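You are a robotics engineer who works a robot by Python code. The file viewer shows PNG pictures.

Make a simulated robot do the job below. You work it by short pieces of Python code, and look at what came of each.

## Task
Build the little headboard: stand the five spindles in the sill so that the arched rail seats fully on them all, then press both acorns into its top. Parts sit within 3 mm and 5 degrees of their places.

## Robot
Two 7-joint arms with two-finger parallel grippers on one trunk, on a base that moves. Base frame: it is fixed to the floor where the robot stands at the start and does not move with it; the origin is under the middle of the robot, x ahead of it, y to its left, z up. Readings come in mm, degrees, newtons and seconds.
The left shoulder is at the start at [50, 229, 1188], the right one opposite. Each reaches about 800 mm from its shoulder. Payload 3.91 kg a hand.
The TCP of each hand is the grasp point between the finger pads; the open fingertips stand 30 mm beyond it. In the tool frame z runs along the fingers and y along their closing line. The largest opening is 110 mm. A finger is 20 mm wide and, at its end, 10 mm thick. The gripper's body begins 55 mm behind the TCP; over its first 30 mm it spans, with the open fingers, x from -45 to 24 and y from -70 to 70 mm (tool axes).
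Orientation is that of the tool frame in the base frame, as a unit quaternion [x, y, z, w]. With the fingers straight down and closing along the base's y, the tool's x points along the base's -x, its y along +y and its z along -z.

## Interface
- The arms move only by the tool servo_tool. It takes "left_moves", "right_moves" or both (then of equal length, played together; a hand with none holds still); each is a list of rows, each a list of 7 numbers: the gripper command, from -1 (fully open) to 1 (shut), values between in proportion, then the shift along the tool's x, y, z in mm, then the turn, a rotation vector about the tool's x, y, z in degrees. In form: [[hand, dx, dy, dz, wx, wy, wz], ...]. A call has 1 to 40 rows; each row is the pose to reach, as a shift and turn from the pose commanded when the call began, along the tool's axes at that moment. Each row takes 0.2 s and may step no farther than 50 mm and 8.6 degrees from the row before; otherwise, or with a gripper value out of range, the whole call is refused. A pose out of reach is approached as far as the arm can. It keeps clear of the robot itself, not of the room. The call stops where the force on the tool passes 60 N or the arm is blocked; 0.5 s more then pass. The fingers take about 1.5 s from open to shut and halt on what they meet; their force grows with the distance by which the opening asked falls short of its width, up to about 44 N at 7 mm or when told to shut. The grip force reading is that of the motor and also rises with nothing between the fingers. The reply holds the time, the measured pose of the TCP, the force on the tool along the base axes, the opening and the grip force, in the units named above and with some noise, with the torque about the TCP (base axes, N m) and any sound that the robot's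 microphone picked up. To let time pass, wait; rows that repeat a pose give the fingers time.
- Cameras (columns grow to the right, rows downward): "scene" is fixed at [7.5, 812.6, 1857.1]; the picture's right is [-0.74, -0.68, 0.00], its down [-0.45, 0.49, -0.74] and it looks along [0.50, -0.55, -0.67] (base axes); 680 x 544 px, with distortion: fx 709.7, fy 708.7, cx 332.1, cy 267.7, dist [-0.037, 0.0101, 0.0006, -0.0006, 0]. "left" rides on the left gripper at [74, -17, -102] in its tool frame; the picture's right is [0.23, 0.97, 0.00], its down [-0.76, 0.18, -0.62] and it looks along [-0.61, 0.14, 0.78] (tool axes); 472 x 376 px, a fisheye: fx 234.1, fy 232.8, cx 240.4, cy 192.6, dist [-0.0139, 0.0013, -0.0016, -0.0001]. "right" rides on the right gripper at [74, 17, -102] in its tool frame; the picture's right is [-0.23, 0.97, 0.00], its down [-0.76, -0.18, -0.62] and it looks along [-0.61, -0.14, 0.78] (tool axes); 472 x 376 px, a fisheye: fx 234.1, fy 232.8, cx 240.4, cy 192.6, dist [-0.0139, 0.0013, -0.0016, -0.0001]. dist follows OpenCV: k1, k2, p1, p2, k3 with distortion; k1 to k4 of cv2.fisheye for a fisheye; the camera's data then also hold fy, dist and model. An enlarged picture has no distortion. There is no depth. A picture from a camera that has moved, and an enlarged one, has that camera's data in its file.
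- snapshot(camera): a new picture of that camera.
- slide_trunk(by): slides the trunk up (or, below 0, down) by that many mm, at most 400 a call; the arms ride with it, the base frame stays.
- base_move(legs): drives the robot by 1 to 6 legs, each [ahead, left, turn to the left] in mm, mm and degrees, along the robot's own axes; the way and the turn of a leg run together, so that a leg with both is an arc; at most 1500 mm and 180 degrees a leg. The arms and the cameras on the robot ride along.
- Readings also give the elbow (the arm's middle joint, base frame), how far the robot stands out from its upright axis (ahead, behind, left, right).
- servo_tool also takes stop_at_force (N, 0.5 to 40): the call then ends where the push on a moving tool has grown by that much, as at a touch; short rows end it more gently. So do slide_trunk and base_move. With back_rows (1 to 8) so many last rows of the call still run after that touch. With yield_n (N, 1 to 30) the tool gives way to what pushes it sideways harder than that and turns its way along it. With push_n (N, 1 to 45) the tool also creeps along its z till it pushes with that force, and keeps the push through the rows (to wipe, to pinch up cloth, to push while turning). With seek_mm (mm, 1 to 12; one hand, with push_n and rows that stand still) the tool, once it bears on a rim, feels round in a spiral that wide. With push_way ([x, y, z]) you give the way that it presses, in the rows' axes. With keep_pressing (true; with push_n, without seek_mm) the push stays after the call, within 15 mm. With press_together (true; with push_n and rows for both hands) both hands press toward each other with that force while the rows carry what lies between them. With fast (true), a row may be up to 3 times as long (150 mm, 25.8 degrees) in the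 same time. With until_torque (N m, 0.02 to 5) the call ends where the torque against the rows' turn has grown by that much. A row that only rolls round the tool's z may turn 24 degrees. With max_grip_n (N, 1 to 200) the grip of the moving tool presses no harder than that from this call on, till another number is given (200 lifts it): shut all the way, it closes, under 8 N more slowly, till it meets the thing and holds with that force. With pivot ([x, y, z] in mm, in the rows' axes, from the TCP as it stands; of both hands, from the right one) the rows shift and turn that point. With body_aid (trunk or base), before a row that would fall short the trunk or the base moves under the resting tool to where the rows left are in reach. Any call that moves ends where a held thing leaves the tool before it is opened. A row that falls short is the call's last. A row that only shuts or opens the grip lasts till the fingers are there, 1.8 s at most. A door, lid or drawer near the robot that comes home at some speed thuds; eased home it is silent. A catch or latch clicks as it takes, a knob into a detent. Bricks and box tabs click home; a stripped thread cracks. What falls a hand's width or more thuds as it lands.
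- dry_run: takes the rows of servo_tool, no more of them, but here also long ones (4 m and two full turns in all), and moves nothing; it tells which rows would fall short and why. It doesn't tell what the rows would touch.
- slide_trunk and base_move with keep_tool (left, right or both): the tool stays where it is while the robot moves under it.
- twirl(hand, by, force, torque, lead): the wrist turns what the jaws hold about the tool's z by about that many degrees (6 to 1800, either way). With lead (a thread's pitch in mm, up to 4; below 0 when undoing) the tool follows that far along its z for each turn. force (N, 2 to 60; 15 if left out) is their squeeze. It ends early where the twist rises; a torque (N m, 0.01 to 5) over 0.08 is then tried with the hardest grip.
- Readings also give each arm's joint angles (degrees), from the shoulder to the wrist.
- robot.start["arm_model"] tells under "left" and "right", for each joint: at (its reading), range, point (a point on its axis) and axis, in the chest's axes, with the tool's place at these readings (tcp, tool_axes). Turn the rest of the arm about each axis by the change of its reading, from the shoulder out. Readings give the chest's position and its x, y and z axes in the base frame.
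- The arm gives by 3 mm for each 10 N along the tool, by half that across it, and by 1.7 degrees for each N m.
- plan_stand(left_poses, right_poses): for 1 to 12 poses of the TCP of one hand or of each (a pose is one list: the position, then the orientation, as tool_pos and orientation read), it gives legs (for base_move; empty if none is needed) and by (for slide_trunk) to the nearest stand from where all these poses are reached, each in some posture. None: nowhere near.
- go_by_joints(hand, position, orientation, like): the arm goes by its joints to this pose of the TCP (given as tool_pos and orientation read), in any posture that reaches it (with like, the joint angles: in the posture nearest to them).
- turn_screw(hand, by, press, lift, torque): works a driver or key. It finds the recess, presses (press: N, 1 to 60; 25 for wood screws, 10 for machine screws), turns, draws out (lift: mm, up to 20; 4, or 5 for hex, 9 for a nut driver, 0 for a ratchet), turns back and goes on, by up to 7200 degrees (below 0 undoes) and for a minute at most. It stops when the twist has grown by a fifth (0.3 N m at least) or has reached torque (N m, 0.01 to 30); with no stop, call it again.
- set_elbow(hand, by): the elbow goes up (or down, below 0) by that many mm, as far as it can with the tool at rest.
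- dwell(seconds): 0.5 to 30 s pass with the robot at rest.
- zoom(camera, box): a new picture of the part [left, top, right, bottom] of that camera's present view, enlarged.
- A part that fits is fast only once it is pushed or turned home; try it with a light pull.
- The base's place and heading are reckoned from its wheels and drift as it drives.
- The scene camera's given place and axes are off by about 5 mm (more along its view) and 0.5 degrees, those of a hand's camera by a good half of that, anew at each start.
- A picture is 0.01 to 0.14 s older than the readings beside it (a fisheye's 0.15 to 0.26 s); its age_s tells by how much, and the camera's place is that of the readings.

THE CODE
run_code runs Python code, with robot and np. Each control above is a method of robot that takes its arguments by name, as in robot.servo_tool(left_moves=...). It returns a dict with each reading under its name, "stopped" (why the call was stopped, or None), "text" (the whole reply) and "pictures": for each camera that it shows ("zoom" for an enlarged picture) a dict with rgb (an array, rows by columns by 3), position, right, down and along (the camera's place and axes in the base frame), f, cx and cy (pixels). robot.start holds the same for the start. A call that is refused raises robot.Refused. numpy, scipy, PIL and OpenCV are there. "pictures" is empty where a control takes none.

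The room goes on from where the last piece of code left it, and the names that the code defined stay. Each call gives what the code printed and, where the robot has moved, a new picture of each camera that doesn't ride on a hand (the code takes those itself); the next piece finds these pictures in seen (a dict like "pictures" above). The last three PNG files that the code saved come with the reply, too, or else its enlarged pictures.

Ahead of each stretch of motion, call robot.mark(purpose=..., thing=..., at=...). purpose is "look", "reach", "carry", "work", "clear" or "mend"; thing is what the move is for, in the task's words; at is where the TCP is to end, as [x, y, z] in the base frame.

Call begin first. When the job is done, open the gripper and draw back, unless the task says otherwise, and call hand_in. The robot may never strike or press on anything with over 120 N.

Request:
begin()

```text
The code runs in /workdir/runs/start0.
time: 0.0
left_tool_pos: [333.4, 248.7, 1151.8]
left_orientation: [0.0, 1.0, 0.0, 0.0]
left_ft_force: [-0.4, 1.0, -0.2]
left_moment: [-0.01, 0.0, 0.0]
left_gripper_width: 110.3
left_grasp_force: 0.1
left_joint angles: [-20.3, 126.6, 40.7, 123.6, 126.6, -83.1, 50.7]
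left_elbow: [134.8, 470.0, 1366.9]
right_tool_pos: [415.9, -12.5, 1166.7]
right_orientation: [0.0, 1.0, 0.0, 0.0]
right_ft_force: [0.8, 0.1, 0.4]
right_moment: [-0.02, -0.02, 0.01]
right_gripper_width: 110.1
right_grasp_force: 0.0
right_joint angles: [104.9, 15.3, -77.6, 90.8, -74.8, 105.7, -100.8]
right_elbow: [342.5, -293.0, 1273.3]
trunk travel left (down, up): [-408.0, 95.0]
robot x, y, heading: [-0.4, -0.8, 0.1]
stands out: [461.0, 295.0, 543.0, 354.0]
chest position: [-1.3, 0.5, 1187.8]
chest axes: [[1.0, 0.0, 0.0], [0.0, 1.0, 0.0], [0.0, 0.0, 1.0]]
at 0 s; pictures: scene
```

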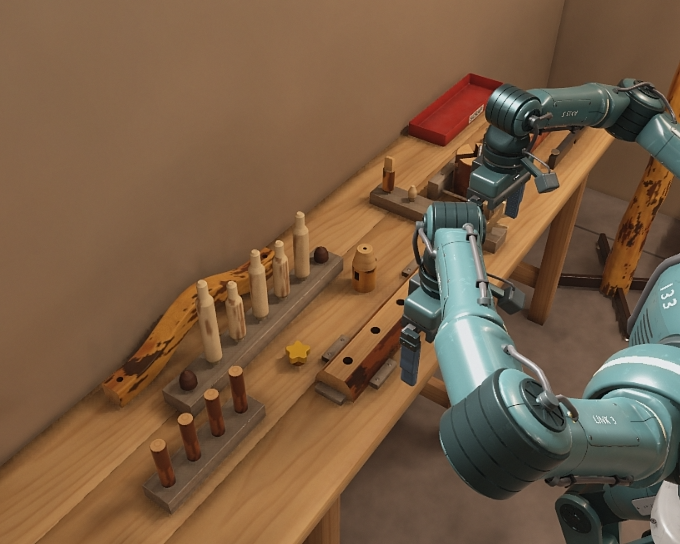

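```python
from PIL import Image
import cv2, json
print(robot.start.keys())
print(robot.start['arm_model'])
def save(p,name,scale=1):
    im=Image.fromarray(p['rgb'])
    if scale!=1: im=im.resize((int(im.width*scale),int(im.height*scale)),Image.LANCZOS)
    im.save(name)
L=robot.snapshot(camera='left'); R=robot.snapshot(camera='right')
print(L['text'])
pl=L['pictures']['left']; pr=R['pictures']['right']
print({k:v for k,v in pl.items() if k!='rgb'})
save(pl,'l.png',2); save(pr,'r.png',2)
Z=robot.zoom(camera='scene',box=[80,180,420,530]); z=Z['pictures']['zoom']
print({k:v for k,v in z.items() if k!='rgb'}, z['rgb'].shape)
save(z,'z.png')
```

```text
dict_keys(['stopped', 'text', 'time', 'left_tool_pos', 'left_orientation', 'left_ft_force', 'left_moment', 'left_gripper_width', 'left_grasp_force', 'left_joint angles', 'left_elbow', 'right_tool_pos', 'right_orientation', 'right_ft_force', 'right_moment', 'right_gripper_width', 'right_grasp_force', 'right_joint angles', 'right_elbow', 'trunk travel left (down, up)', 'robot x, y, heading', 'stands out', 'chest position', 'chest axes', 'pictures', 'arm_model'])
{'left': {'at': [-20.3, 126.61, 40.66, 123.63, 126.6, -83.06, 50.69], 'range': [[-66.0, 170.0], [-23.0, 147.0], [-147.0, 147.0], [2.0, 144.0], [-164.0, 164.0], [-115.0, 115.0], [-172.0, 172.0]], 'point': [[50.0, 164.6, 0.0], [50.0, 229.0, 0.0], [69.2, 303.6, 52.0], [132.0, 470.1, 178.0], [205.7, 405.4, 178.2], [334.0, 248.7, 153.6], [334.0, 248.7, 98.6]], 'axis': [[0.0, -1.0, 0.0], [0.9379, 0.0, -0.3469], [-0.2069, -0.8027, -0.5594], [0.3999, 0.4524, -0.7971], [-0.6289, 0.7681, 0.1205], [-0.7737, -0.6335, 0.0003], [0.0, 0.0004, 1.0]], 'slides': [False, False, False, False, False, False, False], 'tcp': [334.0, 248.6, -36.4], 'tool_axes': [[-1.0, 0.0001, 0.0], [0.0001, 1.0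, -0.0004], [0.0, -0.0004, -1.0]]}, 'right': {'at': [104.91, 15.32, -77.6, 90.75, -74.83, 105.67, -100.84], 'range': [[-66.0, 170.0], [-23.0, 147.0], [-147.0, 147.0], [2.0, 144.0], [-164.0, 164.0], [-115.0, 115.0], [-172.0, 172.0]], 'point': [[50.0, -164.6, 0.0], [50.0, -229.0, 0.0], [136.7, -253.6, 23.1], [342.8, -292.1, 82.4], [379.0, -206.4, 113.4], [416.1, -13.5, 168.6], [416.0, -13.5, 113.6]], 'axis': [[0.0, -1.0, 0.0], [0.2572, 0.0, -0.9663], [0.932, -0.2642, 0.2481], [-0.3061, -0.2071, 0.9292], [0.1819, 0.9453, 0.2706], [-0.982, 0.1889, 0.0002], [-0.0001, 0.0006, -1.0]], 'slides': [False, False, False, False, False, False, False], 'tcp': [416.0, -13.4, -21.4], 'tool_axes': [[-1.0, 0.0008, 0.0001], [0.0008, 1.0, 0.0006], [-0.0001, 0.0006, -1.0]]}}
taken
{'position': array([ 259.1,  232.1, 1254.2]), 'right': array([-2.271e-01,  9.739e-01, -6.000e-04]), 'down': array([0.7623, 0.1783, 0.6221]), 'along': array([ 0.6059,  0.1409, -0.7829]), 'f': 234.1, 'cx': 240.4, 'cy': 192.6, 'fy': 232.8, 'dist': array([-0.0139,  0.0013, -0.0016, -0.0001]), 'model': 'fisheye', 'age_s': 0.228}
{'position': array([   7.5,  812.6, 1857.1]), 'right': array([-0.7359, -0.677 ,  0.    ]), 'down': array([-0.4539,  0.4933, -0.742 ]), 'along': array([ 0.5024, -0.5461, -0.6703]), 'f': 1096.0, 'cx': 467.8, 'cy': 136.3, 'age_s': 0.061} (545, 680, 3)
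at 0 s; pictures: l.png, r.png, z.png
```

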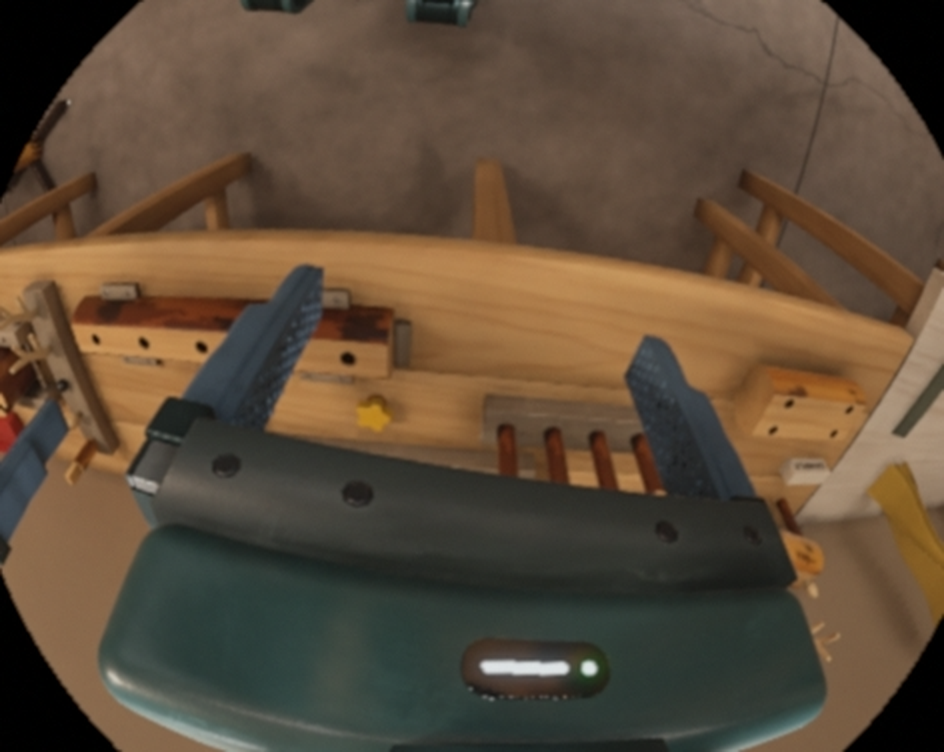

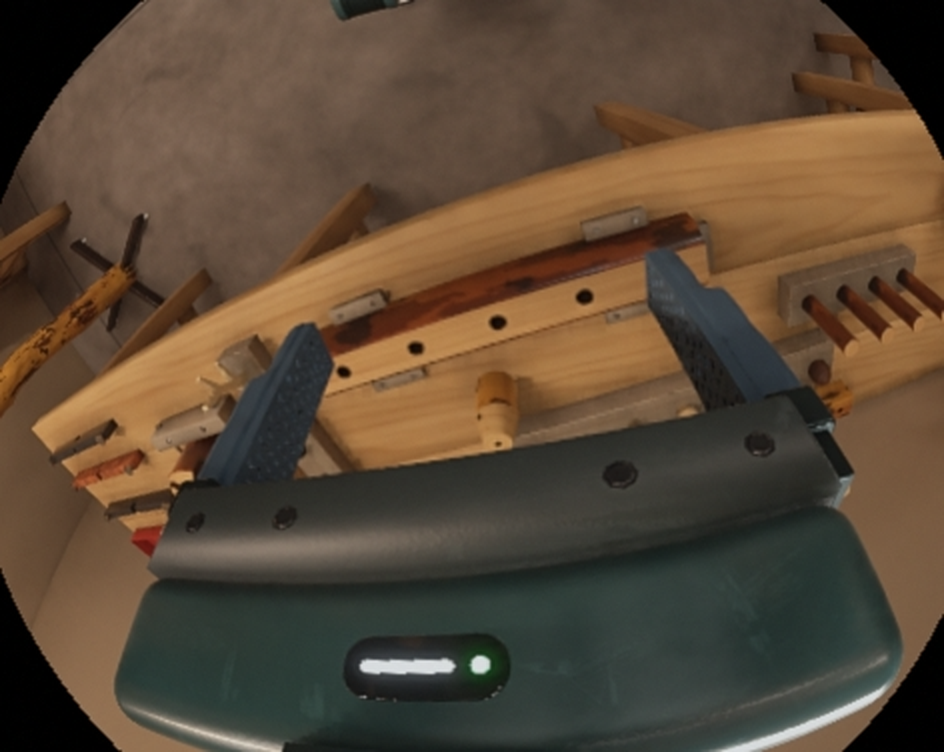

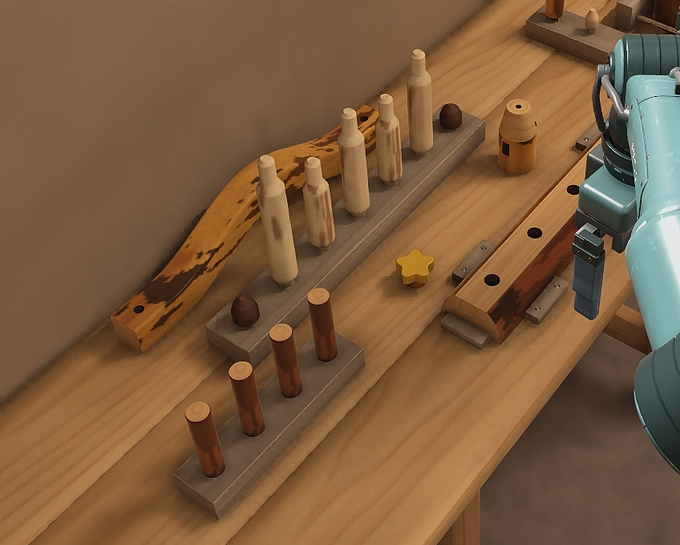

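```python
P={}
P['l0']=pl; P['r0']=pr
P['s0']=robot.snapshot(camera='scene')['pictures']['scene']
def zm(cam,box,name):
    z=robot.zoom(camera=cam,box=box)['pictures']['zoom']; P[name]=z; save(z,name+'.png')
    print(name,z['rgb'].shape,z['f'],z['cx'],z['cy'])
    return z
zm('scene',[170,260,295,400],'za')
zm('scene',[235,195,360,325],'zb')
zm('scene',[90,230,300,420],'zc')
```

```text
za (545, 680, 3) 2753.0 727.0 30.1
zb (545, 680, 3) 2970.3 484.9 304.9
zc (545, 680, 3) 2023.9 732.5 108.1
at 0 s; pictures: za.png, zb.png, zc.png
```

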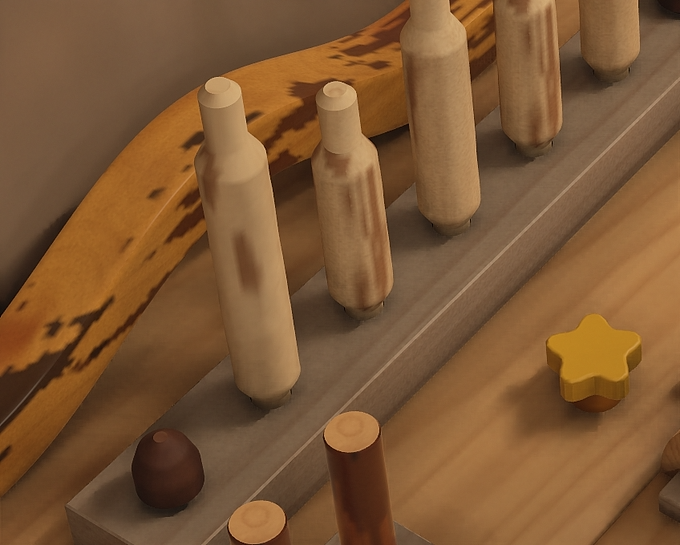

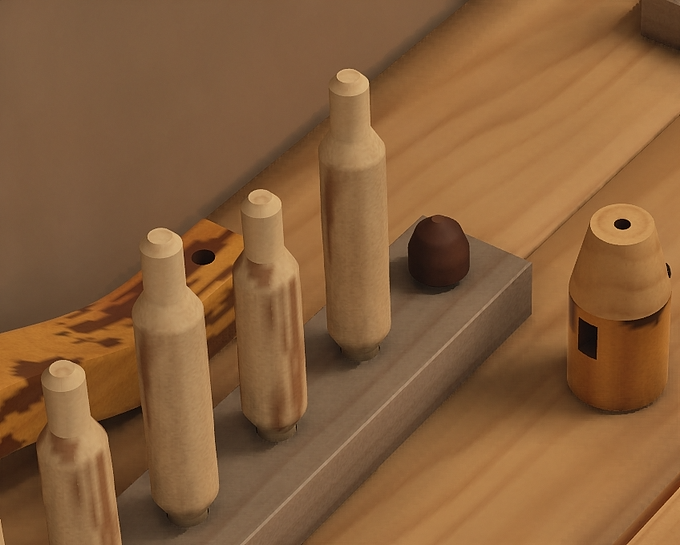

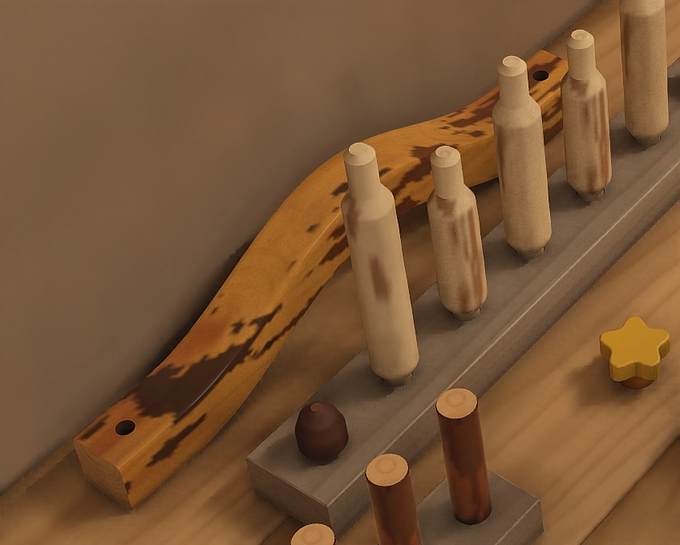

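```python
zm('scene',[305,270,425,410],'zd')
zm('right',[150,90,380,230],'ze')
zm('left',[20,110,220,230],'zf')
```

```text
zd (545, 680, 3) 2754.7 211.8 -8.8
ze (472, 472, 3) 398.3 175.1 308.4
zf (472, 472, 3) 327.5 500.4 290.2
at 0 s; pictures: zd.png, ze.png, zf.png
```

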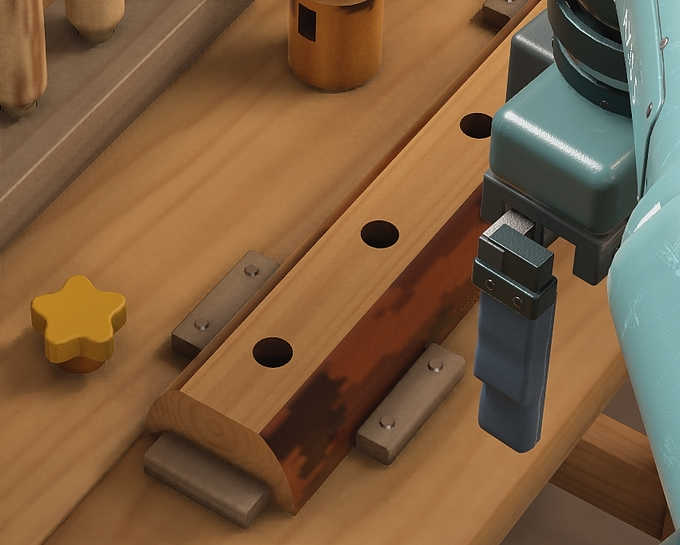

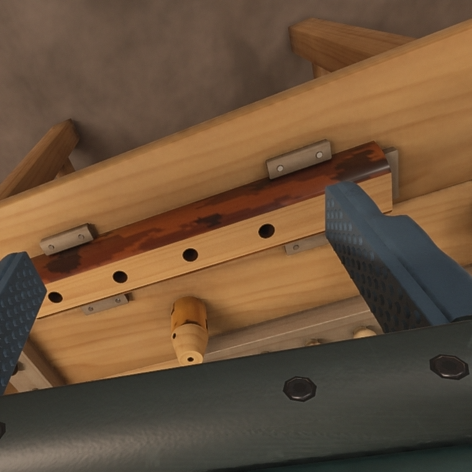

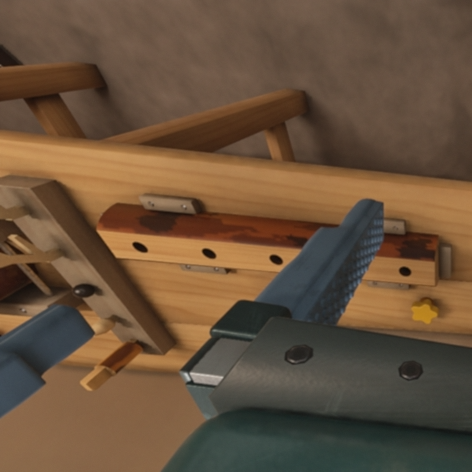

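```python
from scipy.spatial.transform import Rotation as Rot
from scipy.optimize import least_squares
np.set_printoptions(precision=2,suppress=True,linewidth=160)
def axes(p):
    M=np.array([p['right'],p['down'],p['along']],float).T
    u,s,vt=np.linalg.svd(M); return u@vt
def ray(p,uv):
    K=np.array([[p['f'],0,p['cx']],[0,p.get('fy',p['f']),p['cy']],[0,0,1]],float)
    pt=np.array(uv,float).reshape(1,1,2)
    if p.get('model')=='fisheye':
        n=cv2.fisheye.undistortPoints(pt,K,np.array(p['dist'],float))[0,0]
    elif 'dist' in p:
        n=cv2.undistortPoints(pt,K,np.array(p['dist'],float))[0,0]
    else:
        n=np.array([(uv[0]-p['cx'])/p['f'],(uv[1]-p['cy'])/p['f']])
    d=axes(p)@np.array([n[0],n[1],1]); return np.array(p['position'],float),d/np.linalg.norm(d)
def proj(p,X):
    X=np.atleast_2d(np.array(X,float)); c=(X-np.array(p['position']))@axes(p)
    K=np.array([[p['f'],0,p['cx']],[0,p.get('fy',p['f']),p['cy']],[0,0,1]],float)
    if p.get('model')=='fisheye':
        r=np.hypot(c[:,0],c[:,1]); th=np.arctan2(r,c[:,2]); k=p['dist']
        td=th*(1+k[0]*th**2+k[1]*th**4+k[2]*th**6+k[3]*th**8)
        o=np.stack([K[0,0]*td*c[:,0]/r+K[0,2],K[1,1]*td*c[:,1]/r+K[1,2]],1)
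    elif 'dist' in p:
        o=cv2.projectPoints(c.reshape(-1,1,3),np.zeros(3),np.zeros(3),K,np.array(p['dist'],float))[0][:,0]
    else:
        o=np.stack([K[0,0]*c[:,0]/c[:,2]+K[0,2],K[1,1]*c[:,1]/c[:,2]+K[1,2]],1)
    return o[0] if len(o)==1 else o
def tri(obs):
    A=np.zeros((3,3));b=np.zeros(3);rs=[]
    for p,uv in obs:
        if isinstance(p,str):p=P[p]
        o,d=ray(p,uv);M=np.eye(3)-np.outer(d,d);A+=M;b+=M@o;rs.append((o,M))
    X=np.linalg.solve(A,b)
    return X,np.array([np.linalg.norm(M@(X-o)) for o,M in rs])
def onz(p,uv,z):
    if isinstance(p,str):p=P[p]
    o,d=ray(p,uv);return o+d*(z-o[2])/d[2]
print(tri([('zd',(272.5,352.5)),('zf',(404.5,271))]))
print(tri([('zd',(379.5,234)),('ze',(266,231))]))
print(tri([('zd',(477.5,125)),('ze',(190.5,255)),('zf',(276,259.5))]))
print(tri([('ze',(120,277)),('zf',(208.5,253.5))]))
print(tri([('ze',(55,297)),('zf',(139.5,247))]))
print('top hole of barrel',tri([('zb',(622,224)),('ze',(191,359))]))
print('star',tri([('zd',(79,306)),('zf',(425,312))]))
print('screws',tri([('zd',(388,422)),('ze',(319,155))]),tri([('zd',(436,365)),('ze',(280,168))]))
```

```text
(array([573.63, 154.8 , 841.39]), array([1.53, 1.53]))
(array([587.31,  57.47, 835.5 ]), array([0.02, 0.02]))
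(array([600.17, -37.47, 835.95]), array([0.89, 1.04, 1.72]))
(array([ 611.75, -133.94,  836.68]), array([1.36, 1.36]))
(array([ 623.48, -230.64,  835.69]), array([1.31, 1.31]))
top hole of barrel (array([721.69, -64.36, 893.16]), array([1.13, 1.13]))
star (array([668.81, 190.37, 827.47]), array([1.27, 1.27]))
screws (array([521.07, 128.23, 806.53]), array([0.1, 0.1])) (array([526.52,  84.27, 805.94]), array([0.25, 0.25]))
at 0 s; pictures: none, as the robot has not moved
```

```python
zm('scene',[160,275,273,366],'zg')
zm('scene',[215,235,328,326],'zh')
zm('scene',[245,200,358,291],'zi')
```

```text
zg (545, 680, 3) 4236.6 1031.1 -43.5
zh (545, 680, 3) 4244.4 702.5 195.8
zi (545, 680, 3) 4244.4 523.1 405.7
at 0 s; pictures: zg.png, zh.png, zi.png
```

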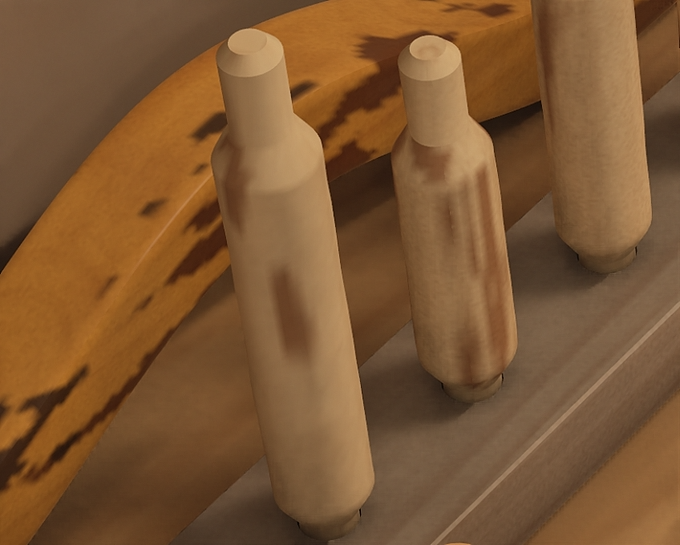

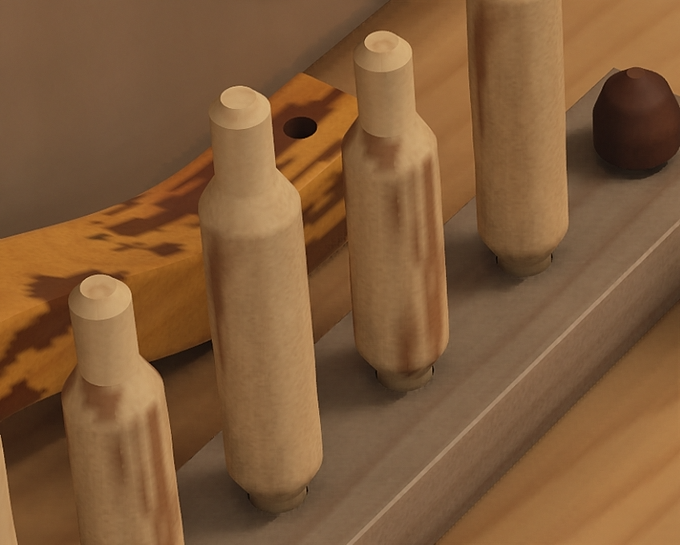

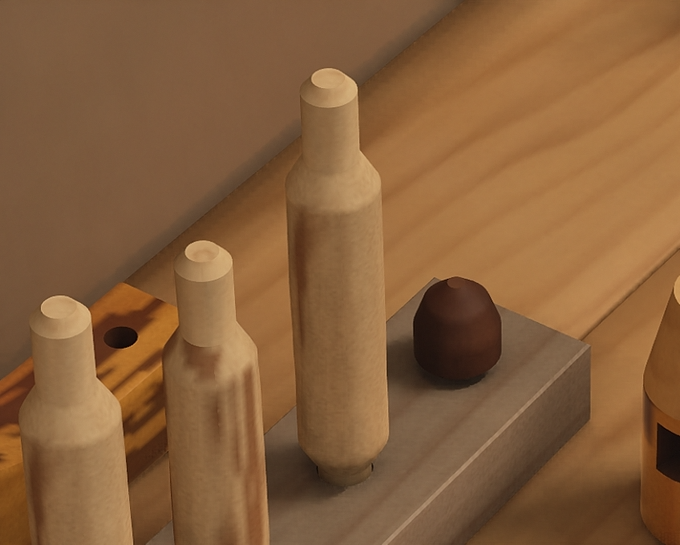

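```python
zm('scene',[95,335,208,426],'zj')
zm('right',[350,110,472,230],'zk')
zm('left',[220,170,400,290],'zl')
```

```text
zj (545, 680, 3) 4213.5 1415.8 -400.5
zk (472, 472, 3) 391.4 -199.6 305.4
zl (472, 472, 3) 480.1 44.5 132.8
at 0 s; pictures: zj.png, zk.png, zl.png
```

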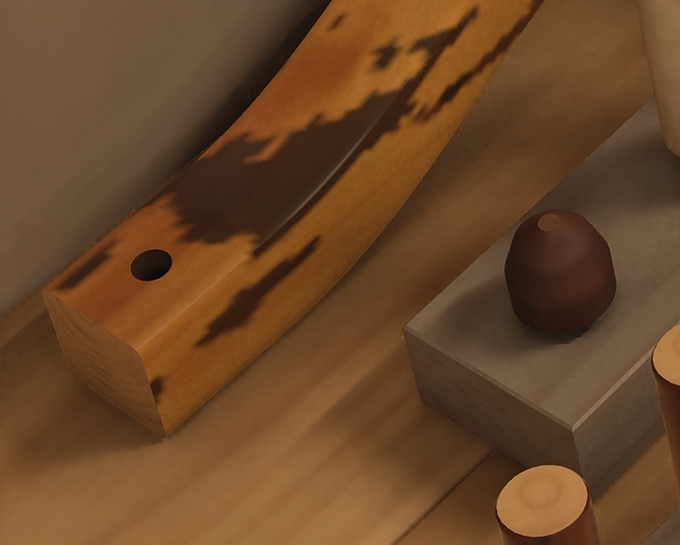

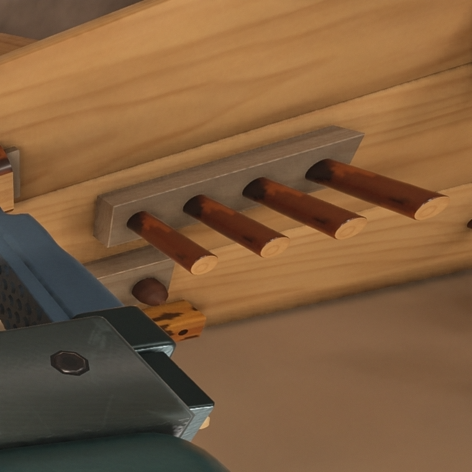

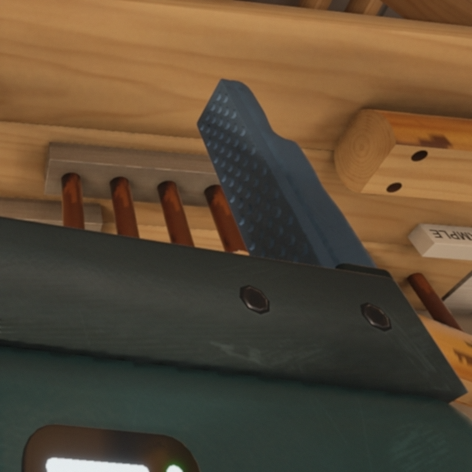

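```python
zm('left',[350,170,450,330],'zm')
zm('scene',[400,65,513,156],'zn')
zm('scene',[360,135,473,226],'zo')
print('rail hole L',tri([('zj',(151,265)),('zk',(183,332))]))
print('rack corner',tri([('zj',(572,427)),('zk',(172,260)),('zl',(101.5,221))]))
print('dowel top',tri([('zc',(457,403)),('zk',(204,265))]))
print('dowel top2',tri([('zc',(387,469)),('zk',(275,247))]))
print('acorn top',tri([('zj',(548,222)),('zk',(165,302))]))
```

```text
zm (472, 472, 3) 393.9 -181.0 54.5
zn (545, 680, 3) 4198.2 -399.7 1208.1
zo (545, 680, 3) 4225.1 -164.1 793.9
rail hole L (array([854.71, 468.33, 836.03]), array([1.87, 1.87]))
rack corner (array([717.87, 416.26, 827.65]), array([2.59, 2.72, 0.35]))
dowel top (array([648.3 , 356.48, 928.21]), array([0.58, 0.58]))
dowel top2 (array([640.6 , 416.3 , 928.73]), array([0.27, 0.27]))
acorn top (array([751.41, 389.86, 870.37]), array([1.16, 1.16]))
at 0 s; pictures: zm.png, zn.png, zo.png
```

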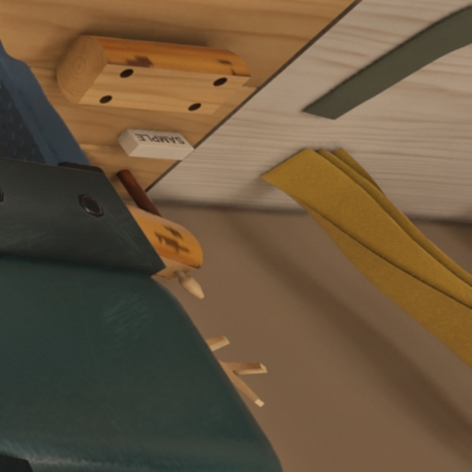

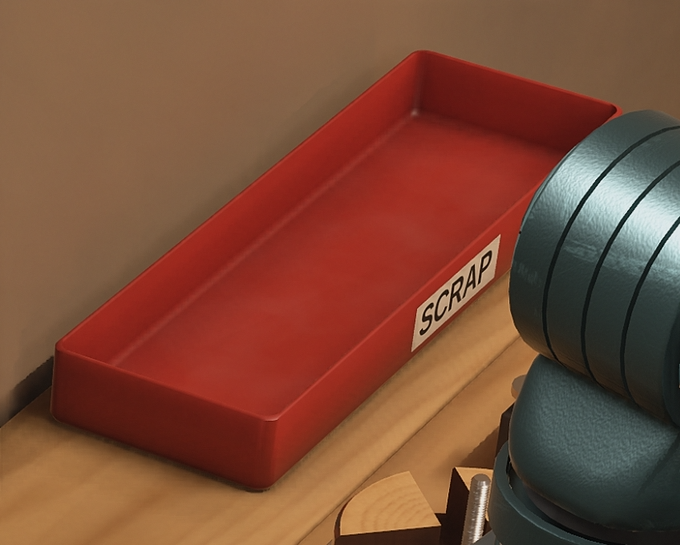

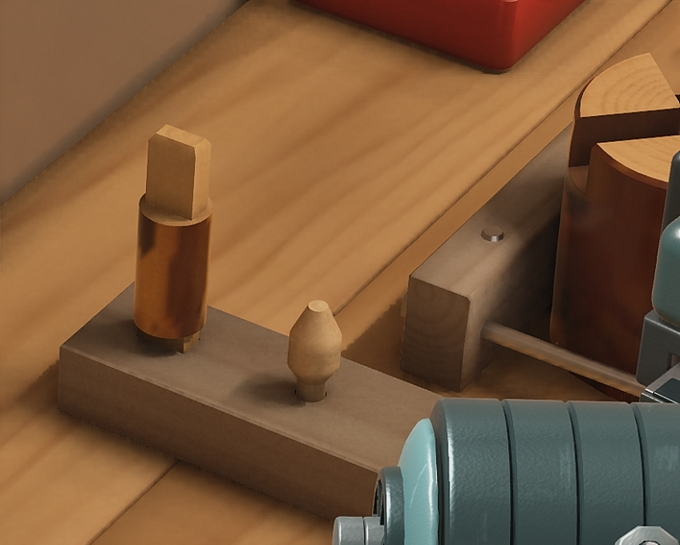

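```python
def height(p,uv,xy):
    if isinstance(p,str):p=P[p]
    o,d=ray(p,uv); t=np.dot(np.array(xy[:2])-o[:2],d[:2])/np.dot(d[:2],d[:2]); X=o+t*d
    return X, np.linalg.norm(X[:2]-xy[:2])
zr=826
c=onz('zj',(404,329),zr);print(c,height('zj',(420,401),c))
c=onz('zj',(572,427),zr);print(c)
c=onz('zi',(590,345),zr);print(c,height('zi',(590,421),c))
c=onz('zi',(436,279),zr);print(c)
feet=[('zg',(329,517)),('zg',(472,380)),('zg',(606,251)),('zh',(405,370)),('zi',(344,465))]
tops=[('zg',(247,41)),('zg',(428,47)),('zh',(238,97)),('zh',(381,42)),('zi',(328,78))]
for f,t in zip(feet,tops):
    c=onz(*f,zr); print(c,height(*t,c))
print('rail')
for zt in (830,835):
  for uv in [(151,265),(42,291),(140,349)]:
    c=onz('zj',uv,zt);print(c)
  print(height('zj',(166,437),c))
  print(onz('zi',(121,337),zt),onz('zi',(124,282),zt))
print('sill', [onz('zd',uv,836) for uv in [(272.5,352.5),(379.5,234),(477.5,125),(178,390),(260,433)]])
print(onz('zd',(293,514),796))
```

```text
[782.66 427.81 826.  ] (array([782.98, 428.47, 790.46]), np.float64(0.7317680609316569))
[715.85 416.34 826.  ]
[784.71 -68.61 826.  ] (array([784.41, -68.88, 788.17]), np.float64(0.40046428687345553))
[852.25 -57.42 826.  ]
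[764.62 318.02 826.  ] (array([ 764.78,  318.27, 1032.94]), np.float64(0.29723902888298503))
[774.94 248.33 826.  ] (array([775.01, 248.42, 975.6 ]), np.float64(0.11002470333595518))
[785.46 178.63 826.  ] (array([ 785.56,  178.76, 1000.94]), np.float64(0.16422456022061685))
[795.17 108.73 826.  ] (array([795.69, 109.31, 974.43]), np.float64(0.7850811144892488))
[805.93  39.12 826.  ] (array([ 806.18,   39.37, 1000.  ]), np.float64(0.35185120358803385))
rail
[857.32 467.06 830.  ]
[873.46 495.72 830.  ]
[832.53 488.29 830.  ]
(array([832.8 , 488.98, 786.53]), np.float64(0.7478295130348561))
[911.55  48.22 830.  ] [933.43  26.01 830.  ]
[853.18 468.75 835.  ]
[869.24 497.26 835.  ]
[828.51 489.87 835.  ]
(array([828.78, 490.56, 791.74]), np.float64(0.7441890227561696))
[907.14  51.94 835.  ] [928.93  29.84 835.  ]
sill [array([575.  , 152.43, 836.  ]), array([587.05,  57.84, 836.  ]), array([599.25, -36.57, 836.  ]), array([592.66, 200.32, 836.  ]), array([546.57, 193.19, 836.  ])]
[523.63 194.6  796.  ]
at 0 s; pictures: none, as the robot has not moved
```

```python
zt=791
print('wall', onz('zj',(0,322),zt), onz('zi',(468,0),zt), onz('zi',(200,215),zt))
print('front edge', onz('zd',(490,544),zt), onz('zd',(630,365),zt), onz('ze',(0,203),zt), onz('ze',(471,18),zt))
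print('legs', onz('l0',(244,80),0), onz('r0',(299,53),0), onz('l0',(123,78),0), onz('r0',(184,93),0))
print(tri([('l0',(244,80)),('r0',(299,55))]), tri([('l0',(123,78)),('r0',(184,93))]))
print('base bits', onz('l0',(220,11),100), onz('l0',(138,5),100), onz('r0',(186,6),100), tri([('l0',(220,11)),('r0',(186,6))]))
# rail profile on its front plane
A=onz('zj',(140,349),835); hL=onz('zj',(151,265),835); hR=onz('zi',(121,337),835)
u=(hL-hR)/np.linalg.norm(hL-hR); n=np.array([u[1],-u[0],0]); C=(hL+hR)/2
print(u,n,C,np.degrees(np.arctan2(-u[0],u[1])), np.dot(A-C,n))
def onplane(p,uv,X0,n):
    if isinstance(p,str):p=P[p]
    o,d=ray(p,uv);return o+d*np.dot(X0-o,n)/np.dot(d,n)
for nm,uv,off in [('zj',(166,437),-21),('zj',(300,320),-21),('zj',(360,260),-21),('zj',(450,140),-21),('zj',(540,5),-21),('zg',(100,430),-21),('zg',(225,275),-21),('zg',(335,178),-21),('zg',(390,152),-21),('zg',(480,123),-21),('zg',(540,103),-21),
   ('zj',(42,291),21),('zj',(220,135),21),('zj',(330,0),21),('zg',(0,272),21),('zg',(120,120),21),('zg',(210,52),21),('zg',(325,0),21),('zh',(0,238),21),('zh',(140,195),21),('zh',(303,73),21)]:
    X=onplane(nm,uv,C+n*off,n); print(nm,uv,round(np.dot(X-C,u),1),round(X[2],1))
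```

```text
wall [905.53 499.81 791.  ] [ 995.2  -226.91  791.  ] [976.2 -52.2 791. ]
front edge [446.03 141.8  791.  ] [462.52   7.95 791.  ] [ 496.39 -261.66  791.  ] [427.36 277.13 791.  ]
legs [485.02 303.45   0.  ] [483.09 283.59   0.  ] [ 571.59 -376.22    0.  ] [ 567.93 -370.36    0.  ]
(array([ 510.  ,  311.37, -135.69]), array([0.57, 0.57])) (array([ 562.72, -360.45,   32.96]), array([0.7, 0.7]))
base bits [147.84 110.84 100.  ] [ 149.08 -293.48  100.  ] [ 113.3  -202.55  100.  ] (array([ 380.07,  193.5 , 1806.88]), array([117.96, 117.96]))
[-0.13  0.99  0.  ] [0.99 0.13 0.  ] [880.16 260.34 835.  ] 7.37678165934516 -21.75572648809723
zj (166, 437) 234.7 791.2
zj (300, 320) 178.6 790.7
zj (360, 260) 151.8 793.5
zj (450, 140) 107.9 810.4
zj (540, 5) 61.7 833.7
zg (100, 430) 86.7 824.7
zg (225, 275) 24.7 844.0
zg (335, 178) -29.0 845.2
zg (390, 152) -55.3 836.2
zg (480, 123) -99.4 814.9
zg (540, 103) -130.3 800.3
zj (42, 291) 235.6 833.2
zj (220, 135) 162.0 836.1
zj (330, 0) 110.4 853.1
zg (0, 272) 80.4 867.7
zg (120, 120) 21.4 889.0
zg (210, 52) -20.6 887.2
zg (325, 0) -74.3 870.3
zh (0, 238) -76.6 869.2
zh (140, 195) -145.6 838.2
zh (303, 73) -237.1 831.9
at 0 s; pictures: none, as the robot has not moved
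```

```python
zm('scene',[480,0,680,220],'zp')
zm('right',[0,120,130,330],'zq')
zm('scene',[380,180,560,400],'zr')
```

```text
zp (545, 680, 3) 1725.9 -181.8 661.6
zq (472, 472, 3) 174.5 374.0 97.6
zr (545, 680, 3) 1747.4 -1.1 217.4
at 0 s; pictures: zp.png, zq.png, zr.png
```

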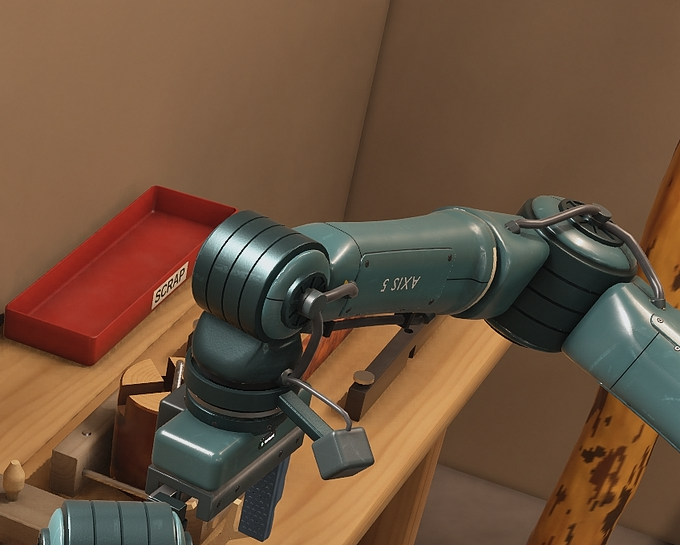

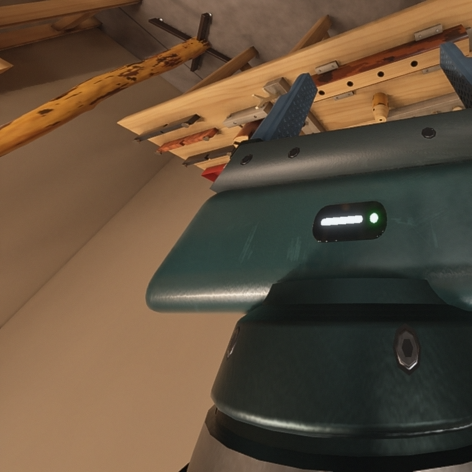

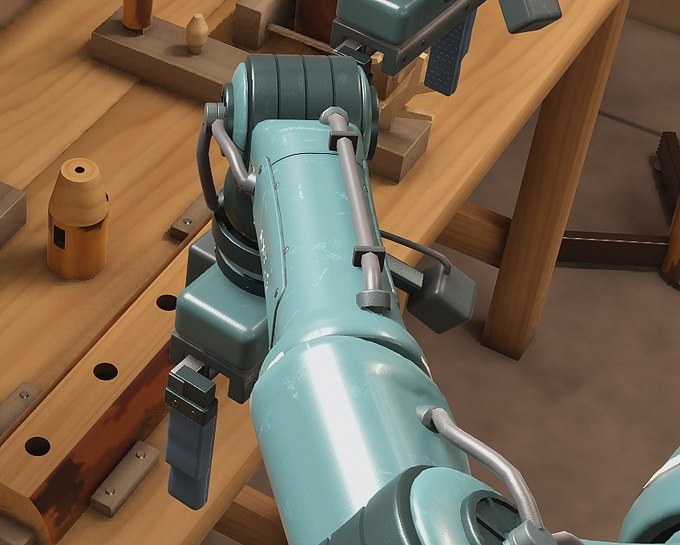

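```python
def tri2(obs):
    A=np.zeros((2,2));b=np.zeros(2)
    for p,uv in obs:
        o,d=ray(P[p],uv); d=d[:2]/np.linalg.norm(d[:2]); M=np.eye(2)-np.outer(d,d);A+=M;b+=M@o[:2]
    return np.linalg.solve(A,b)
for a in [(390,0),(345,218)]:
  for b in [(0,327),(170,159)]:
    c=tri2([('zp',a),('zq',b)]); print(c, c@n[:2], c@u[:2])
for uv in [(440,463),(550,499)]:
    c=onz('zp',uv,0); print(c,c@n,c@u)
for uv in [(482,345),(518,361)]:
    c=onz('zr',uv,0); print('leg',c,c@n,c@u)
def Rdown(yaw):
    return Rot.from_euler('z',yaw,degrees=True)*Rot.from_quat([0,1,0,0])
def pose(p,R): return [float(v) for v in p]+[float(v) for v in R.as_quat()]
for yawr in (97.3,-82.7):
  lp=[pose([765,318,985],Rdown(7)),pose([765,318,1100],Rdown(7)),pose([600,-37,1000],Rdown(7)),pose([880,260,880],Rdown(yawr)),pose([880,260,1150],Rdown(yawr)),pose([600,-37,1050],Rdown(yawr)),pose([600,-37,1100],Rdown(yawr))]
  rp=[pose([795,109,930],Rdown(7)),pose([806,39,950],Rdown(7)),pose([624,-230,940],Rdown(7)),pose([816,-30,860],Rdown(7))]
  print(robot.plan_stand(left_poses=lp,right_poses=rp))
  print(robot.plan_stand(left_poses=lp))
```

```text
[ 3432.61 -6784.98] 2533.0498041966084 -7169.545333579935
[  4929.18 -10104.66] 3591.003990446498 -10653.906028123447
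[ 2240.32 -4166.52] 1686.8262686833204 -4419.676310925395
[ 2753.11 -5310.02] 2048.5538782136573 -5619.556246452991
[  926.57 -1875.8      0.  ] 678.0559767948924 -1979.242330946542
[  728.52 -1908.15     0.  ] 477.49748632802044 -1985.8913086692758
leg [ 688.78 -974.62    0.  ] 557.9455930582614 -1054.987843080315
leg [ 633.4  -981.97    0.  ] 502.07701985289344 -1055.1632281255127
{'stopped': None, 'text': 'legs: None\nby: None', 'legs': None, 'by': None, 'pictures': {}}
{'stopped': None, 'text': 'legs: [[300.0, -75.0, 0.0], [0.0, 0.0, -15.0]]\nby: 0.0', 'legs': [[300.0, -75.0, 0.0], [0.0, 0.0, -15.0]], 'by': 0.0, 'pictures': {}}
{'stopped': None, 'text': 'legs: None\nby: None', 'legs': None, 'by': None, 'pictures': {}}
{'stopped': None, 'text': 'legs: [[300.0, -75.0, 0.0], [0.0, 0.0, -15.0]]\nby: 0.0', 'legs': [[300.0, -75.0, 0.0], [0.0, 0.0, -15.0]], 'by': 0.0, 'pictures': {}}
at 0 s; pictures: scene
```

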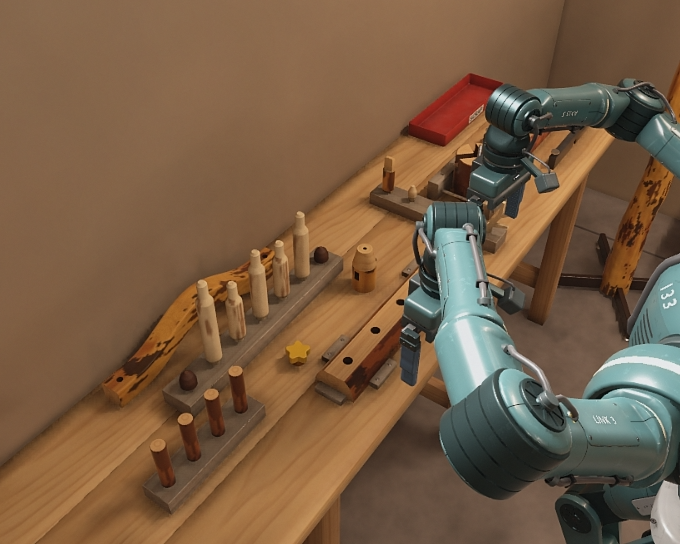

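```python
for p,uv in [('zp',(390,0)),('zp',(345,218)),('zq',(0,327)),('zq',(170,159))]:
    X=onplane(p,uv,u*-1982,u); print(X,X@n)
for uv in [(97,25),(185,92)]:
    X=onz('zq',uv,0); print('floorline',X,X@n,X@u)
for uv in [(150,200),(400,220),(260,210)]:
    X=onz('zm',uv,791); print('left table back',X,X@n,X@u)
for uv in [(147,190),(360,0)]:
    X=onz('zm',uv,791); print('bench left end',X,X@n,X@u)
zm('scene',[0,330,200,520],'zs')
zm('right',[400,130,472,260],'zt')
zm('left',[385,215,472,300],'zu')
```

```text
[ 1204.51 -1842.6    789.27] 957.9587665172256
[ 1198.54 -1843.37   408.82] 951.9403866461581
[ 1183.4  -1845.33  1297.45] 936.674516263715
[ 1180.81 -1845.67   494.99] 934.0605903170442
floorline [  256.28 -1964.94     0.  ] 1.876963303687125 -1981.5790445157338
floorline [  874.78 -1882.57     0.  ] 625.8329842883421 -1979.3019870536725
left table back [ 841.95 1089.7   791.  ] 974.8963197650879 972.5758820728356
left table back [ 783.24 1696.93  791.  ] 994.6365512038194 1582.320937822337
left table back [ 820.92 1352.63  791.  ] 987.7976485115285 1236.0357578582548
bench left end [ 811.46 1056.2   791.  ] 940.3508982719559 943.2754429108684
bench left end [ 359.45 1006.23  791.  ] 485.6730344930846 951.7504080384545
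zs (545, 680, 3) 2007.2 1001.4 -176.7
zt (472, 472, 3) 504.4 -390.3 226.1
zu (472, 472, 3) 422.6 -303.8 31.3
at 0 s; pictures: zs.png, zt.png, zu.png
```

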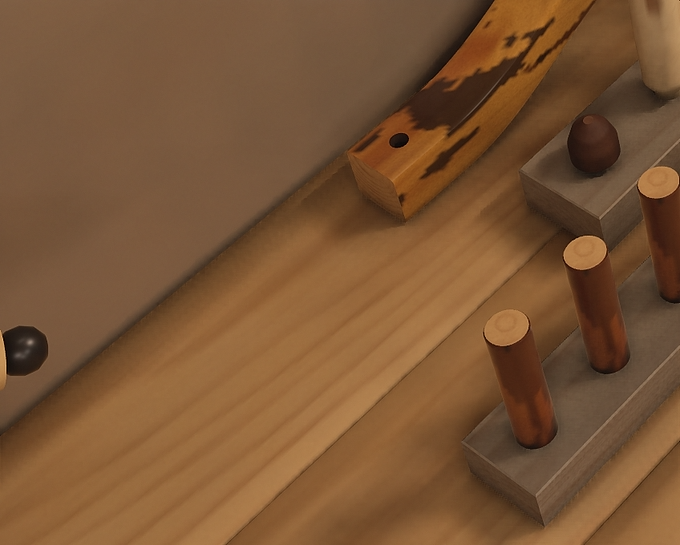

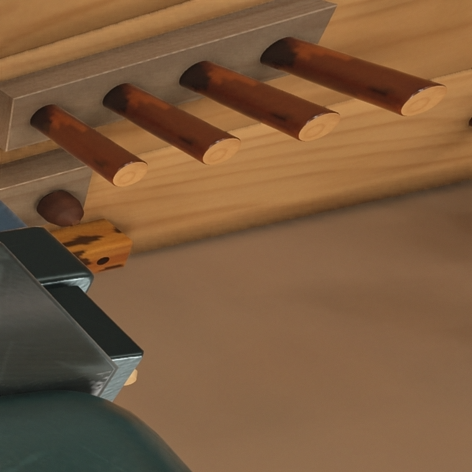

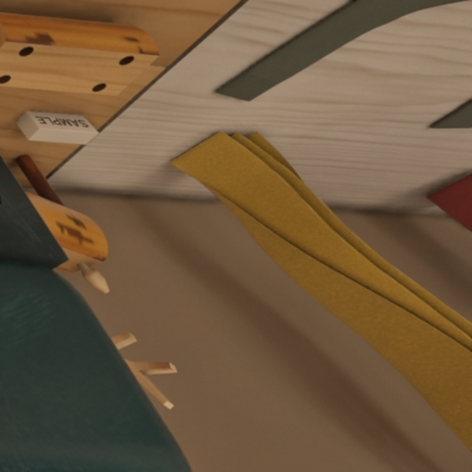

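```python
YAW=7.3
n=np.array([np.cos(np.radians(YAW)),np.sin(np.radians(YAW)),0]);u=np.array([-n[1],n[0],0]);ez=np.array([0,0,1.])
def B(a,b,z): return a*n+b*u+z*ez
def toB(X): X=np.array(X);return np.array([X@n,X@u,X[2]])
for a in (700,750,800,830,860,890,920,950):
    r=robot.plan_stand(left_poses=[pose(B(a,200,950),Rdown(7))],right_poses=[pose(B(a,-250,950),Rdown(7))]); print(a,r['legs'],r['by'])
zm('scene',[500,240,680,544],'zv')
zm('left',[100,0,300,80],'zw')
zm('scene',[450,130,563,221],'zx')
```

```text
700 [[225.0, 0.0, 0.0]] 0.0
750 [[300.0, 0.0, 0.0]] 0.0
800 [[300.0, 0.0, 0.0]] 0.0
830 [[300.0, 0.0, 0.0]] 0.0
860 [[300.0, 0.0, 0.0]] 0.0
890 [[300.0, 0.0, 0.0]] 0.0
920 None None
950 None None
zv (545, 680, 3) 1255.0 53.3 49.5
zw (472, 472, 3) 350.2 348.5 569.6
zx (545, 680, 3) 4213.5 -700.3 823.5
at 0 s; pictures: scene, zv.png, zw.png, zx.png
```

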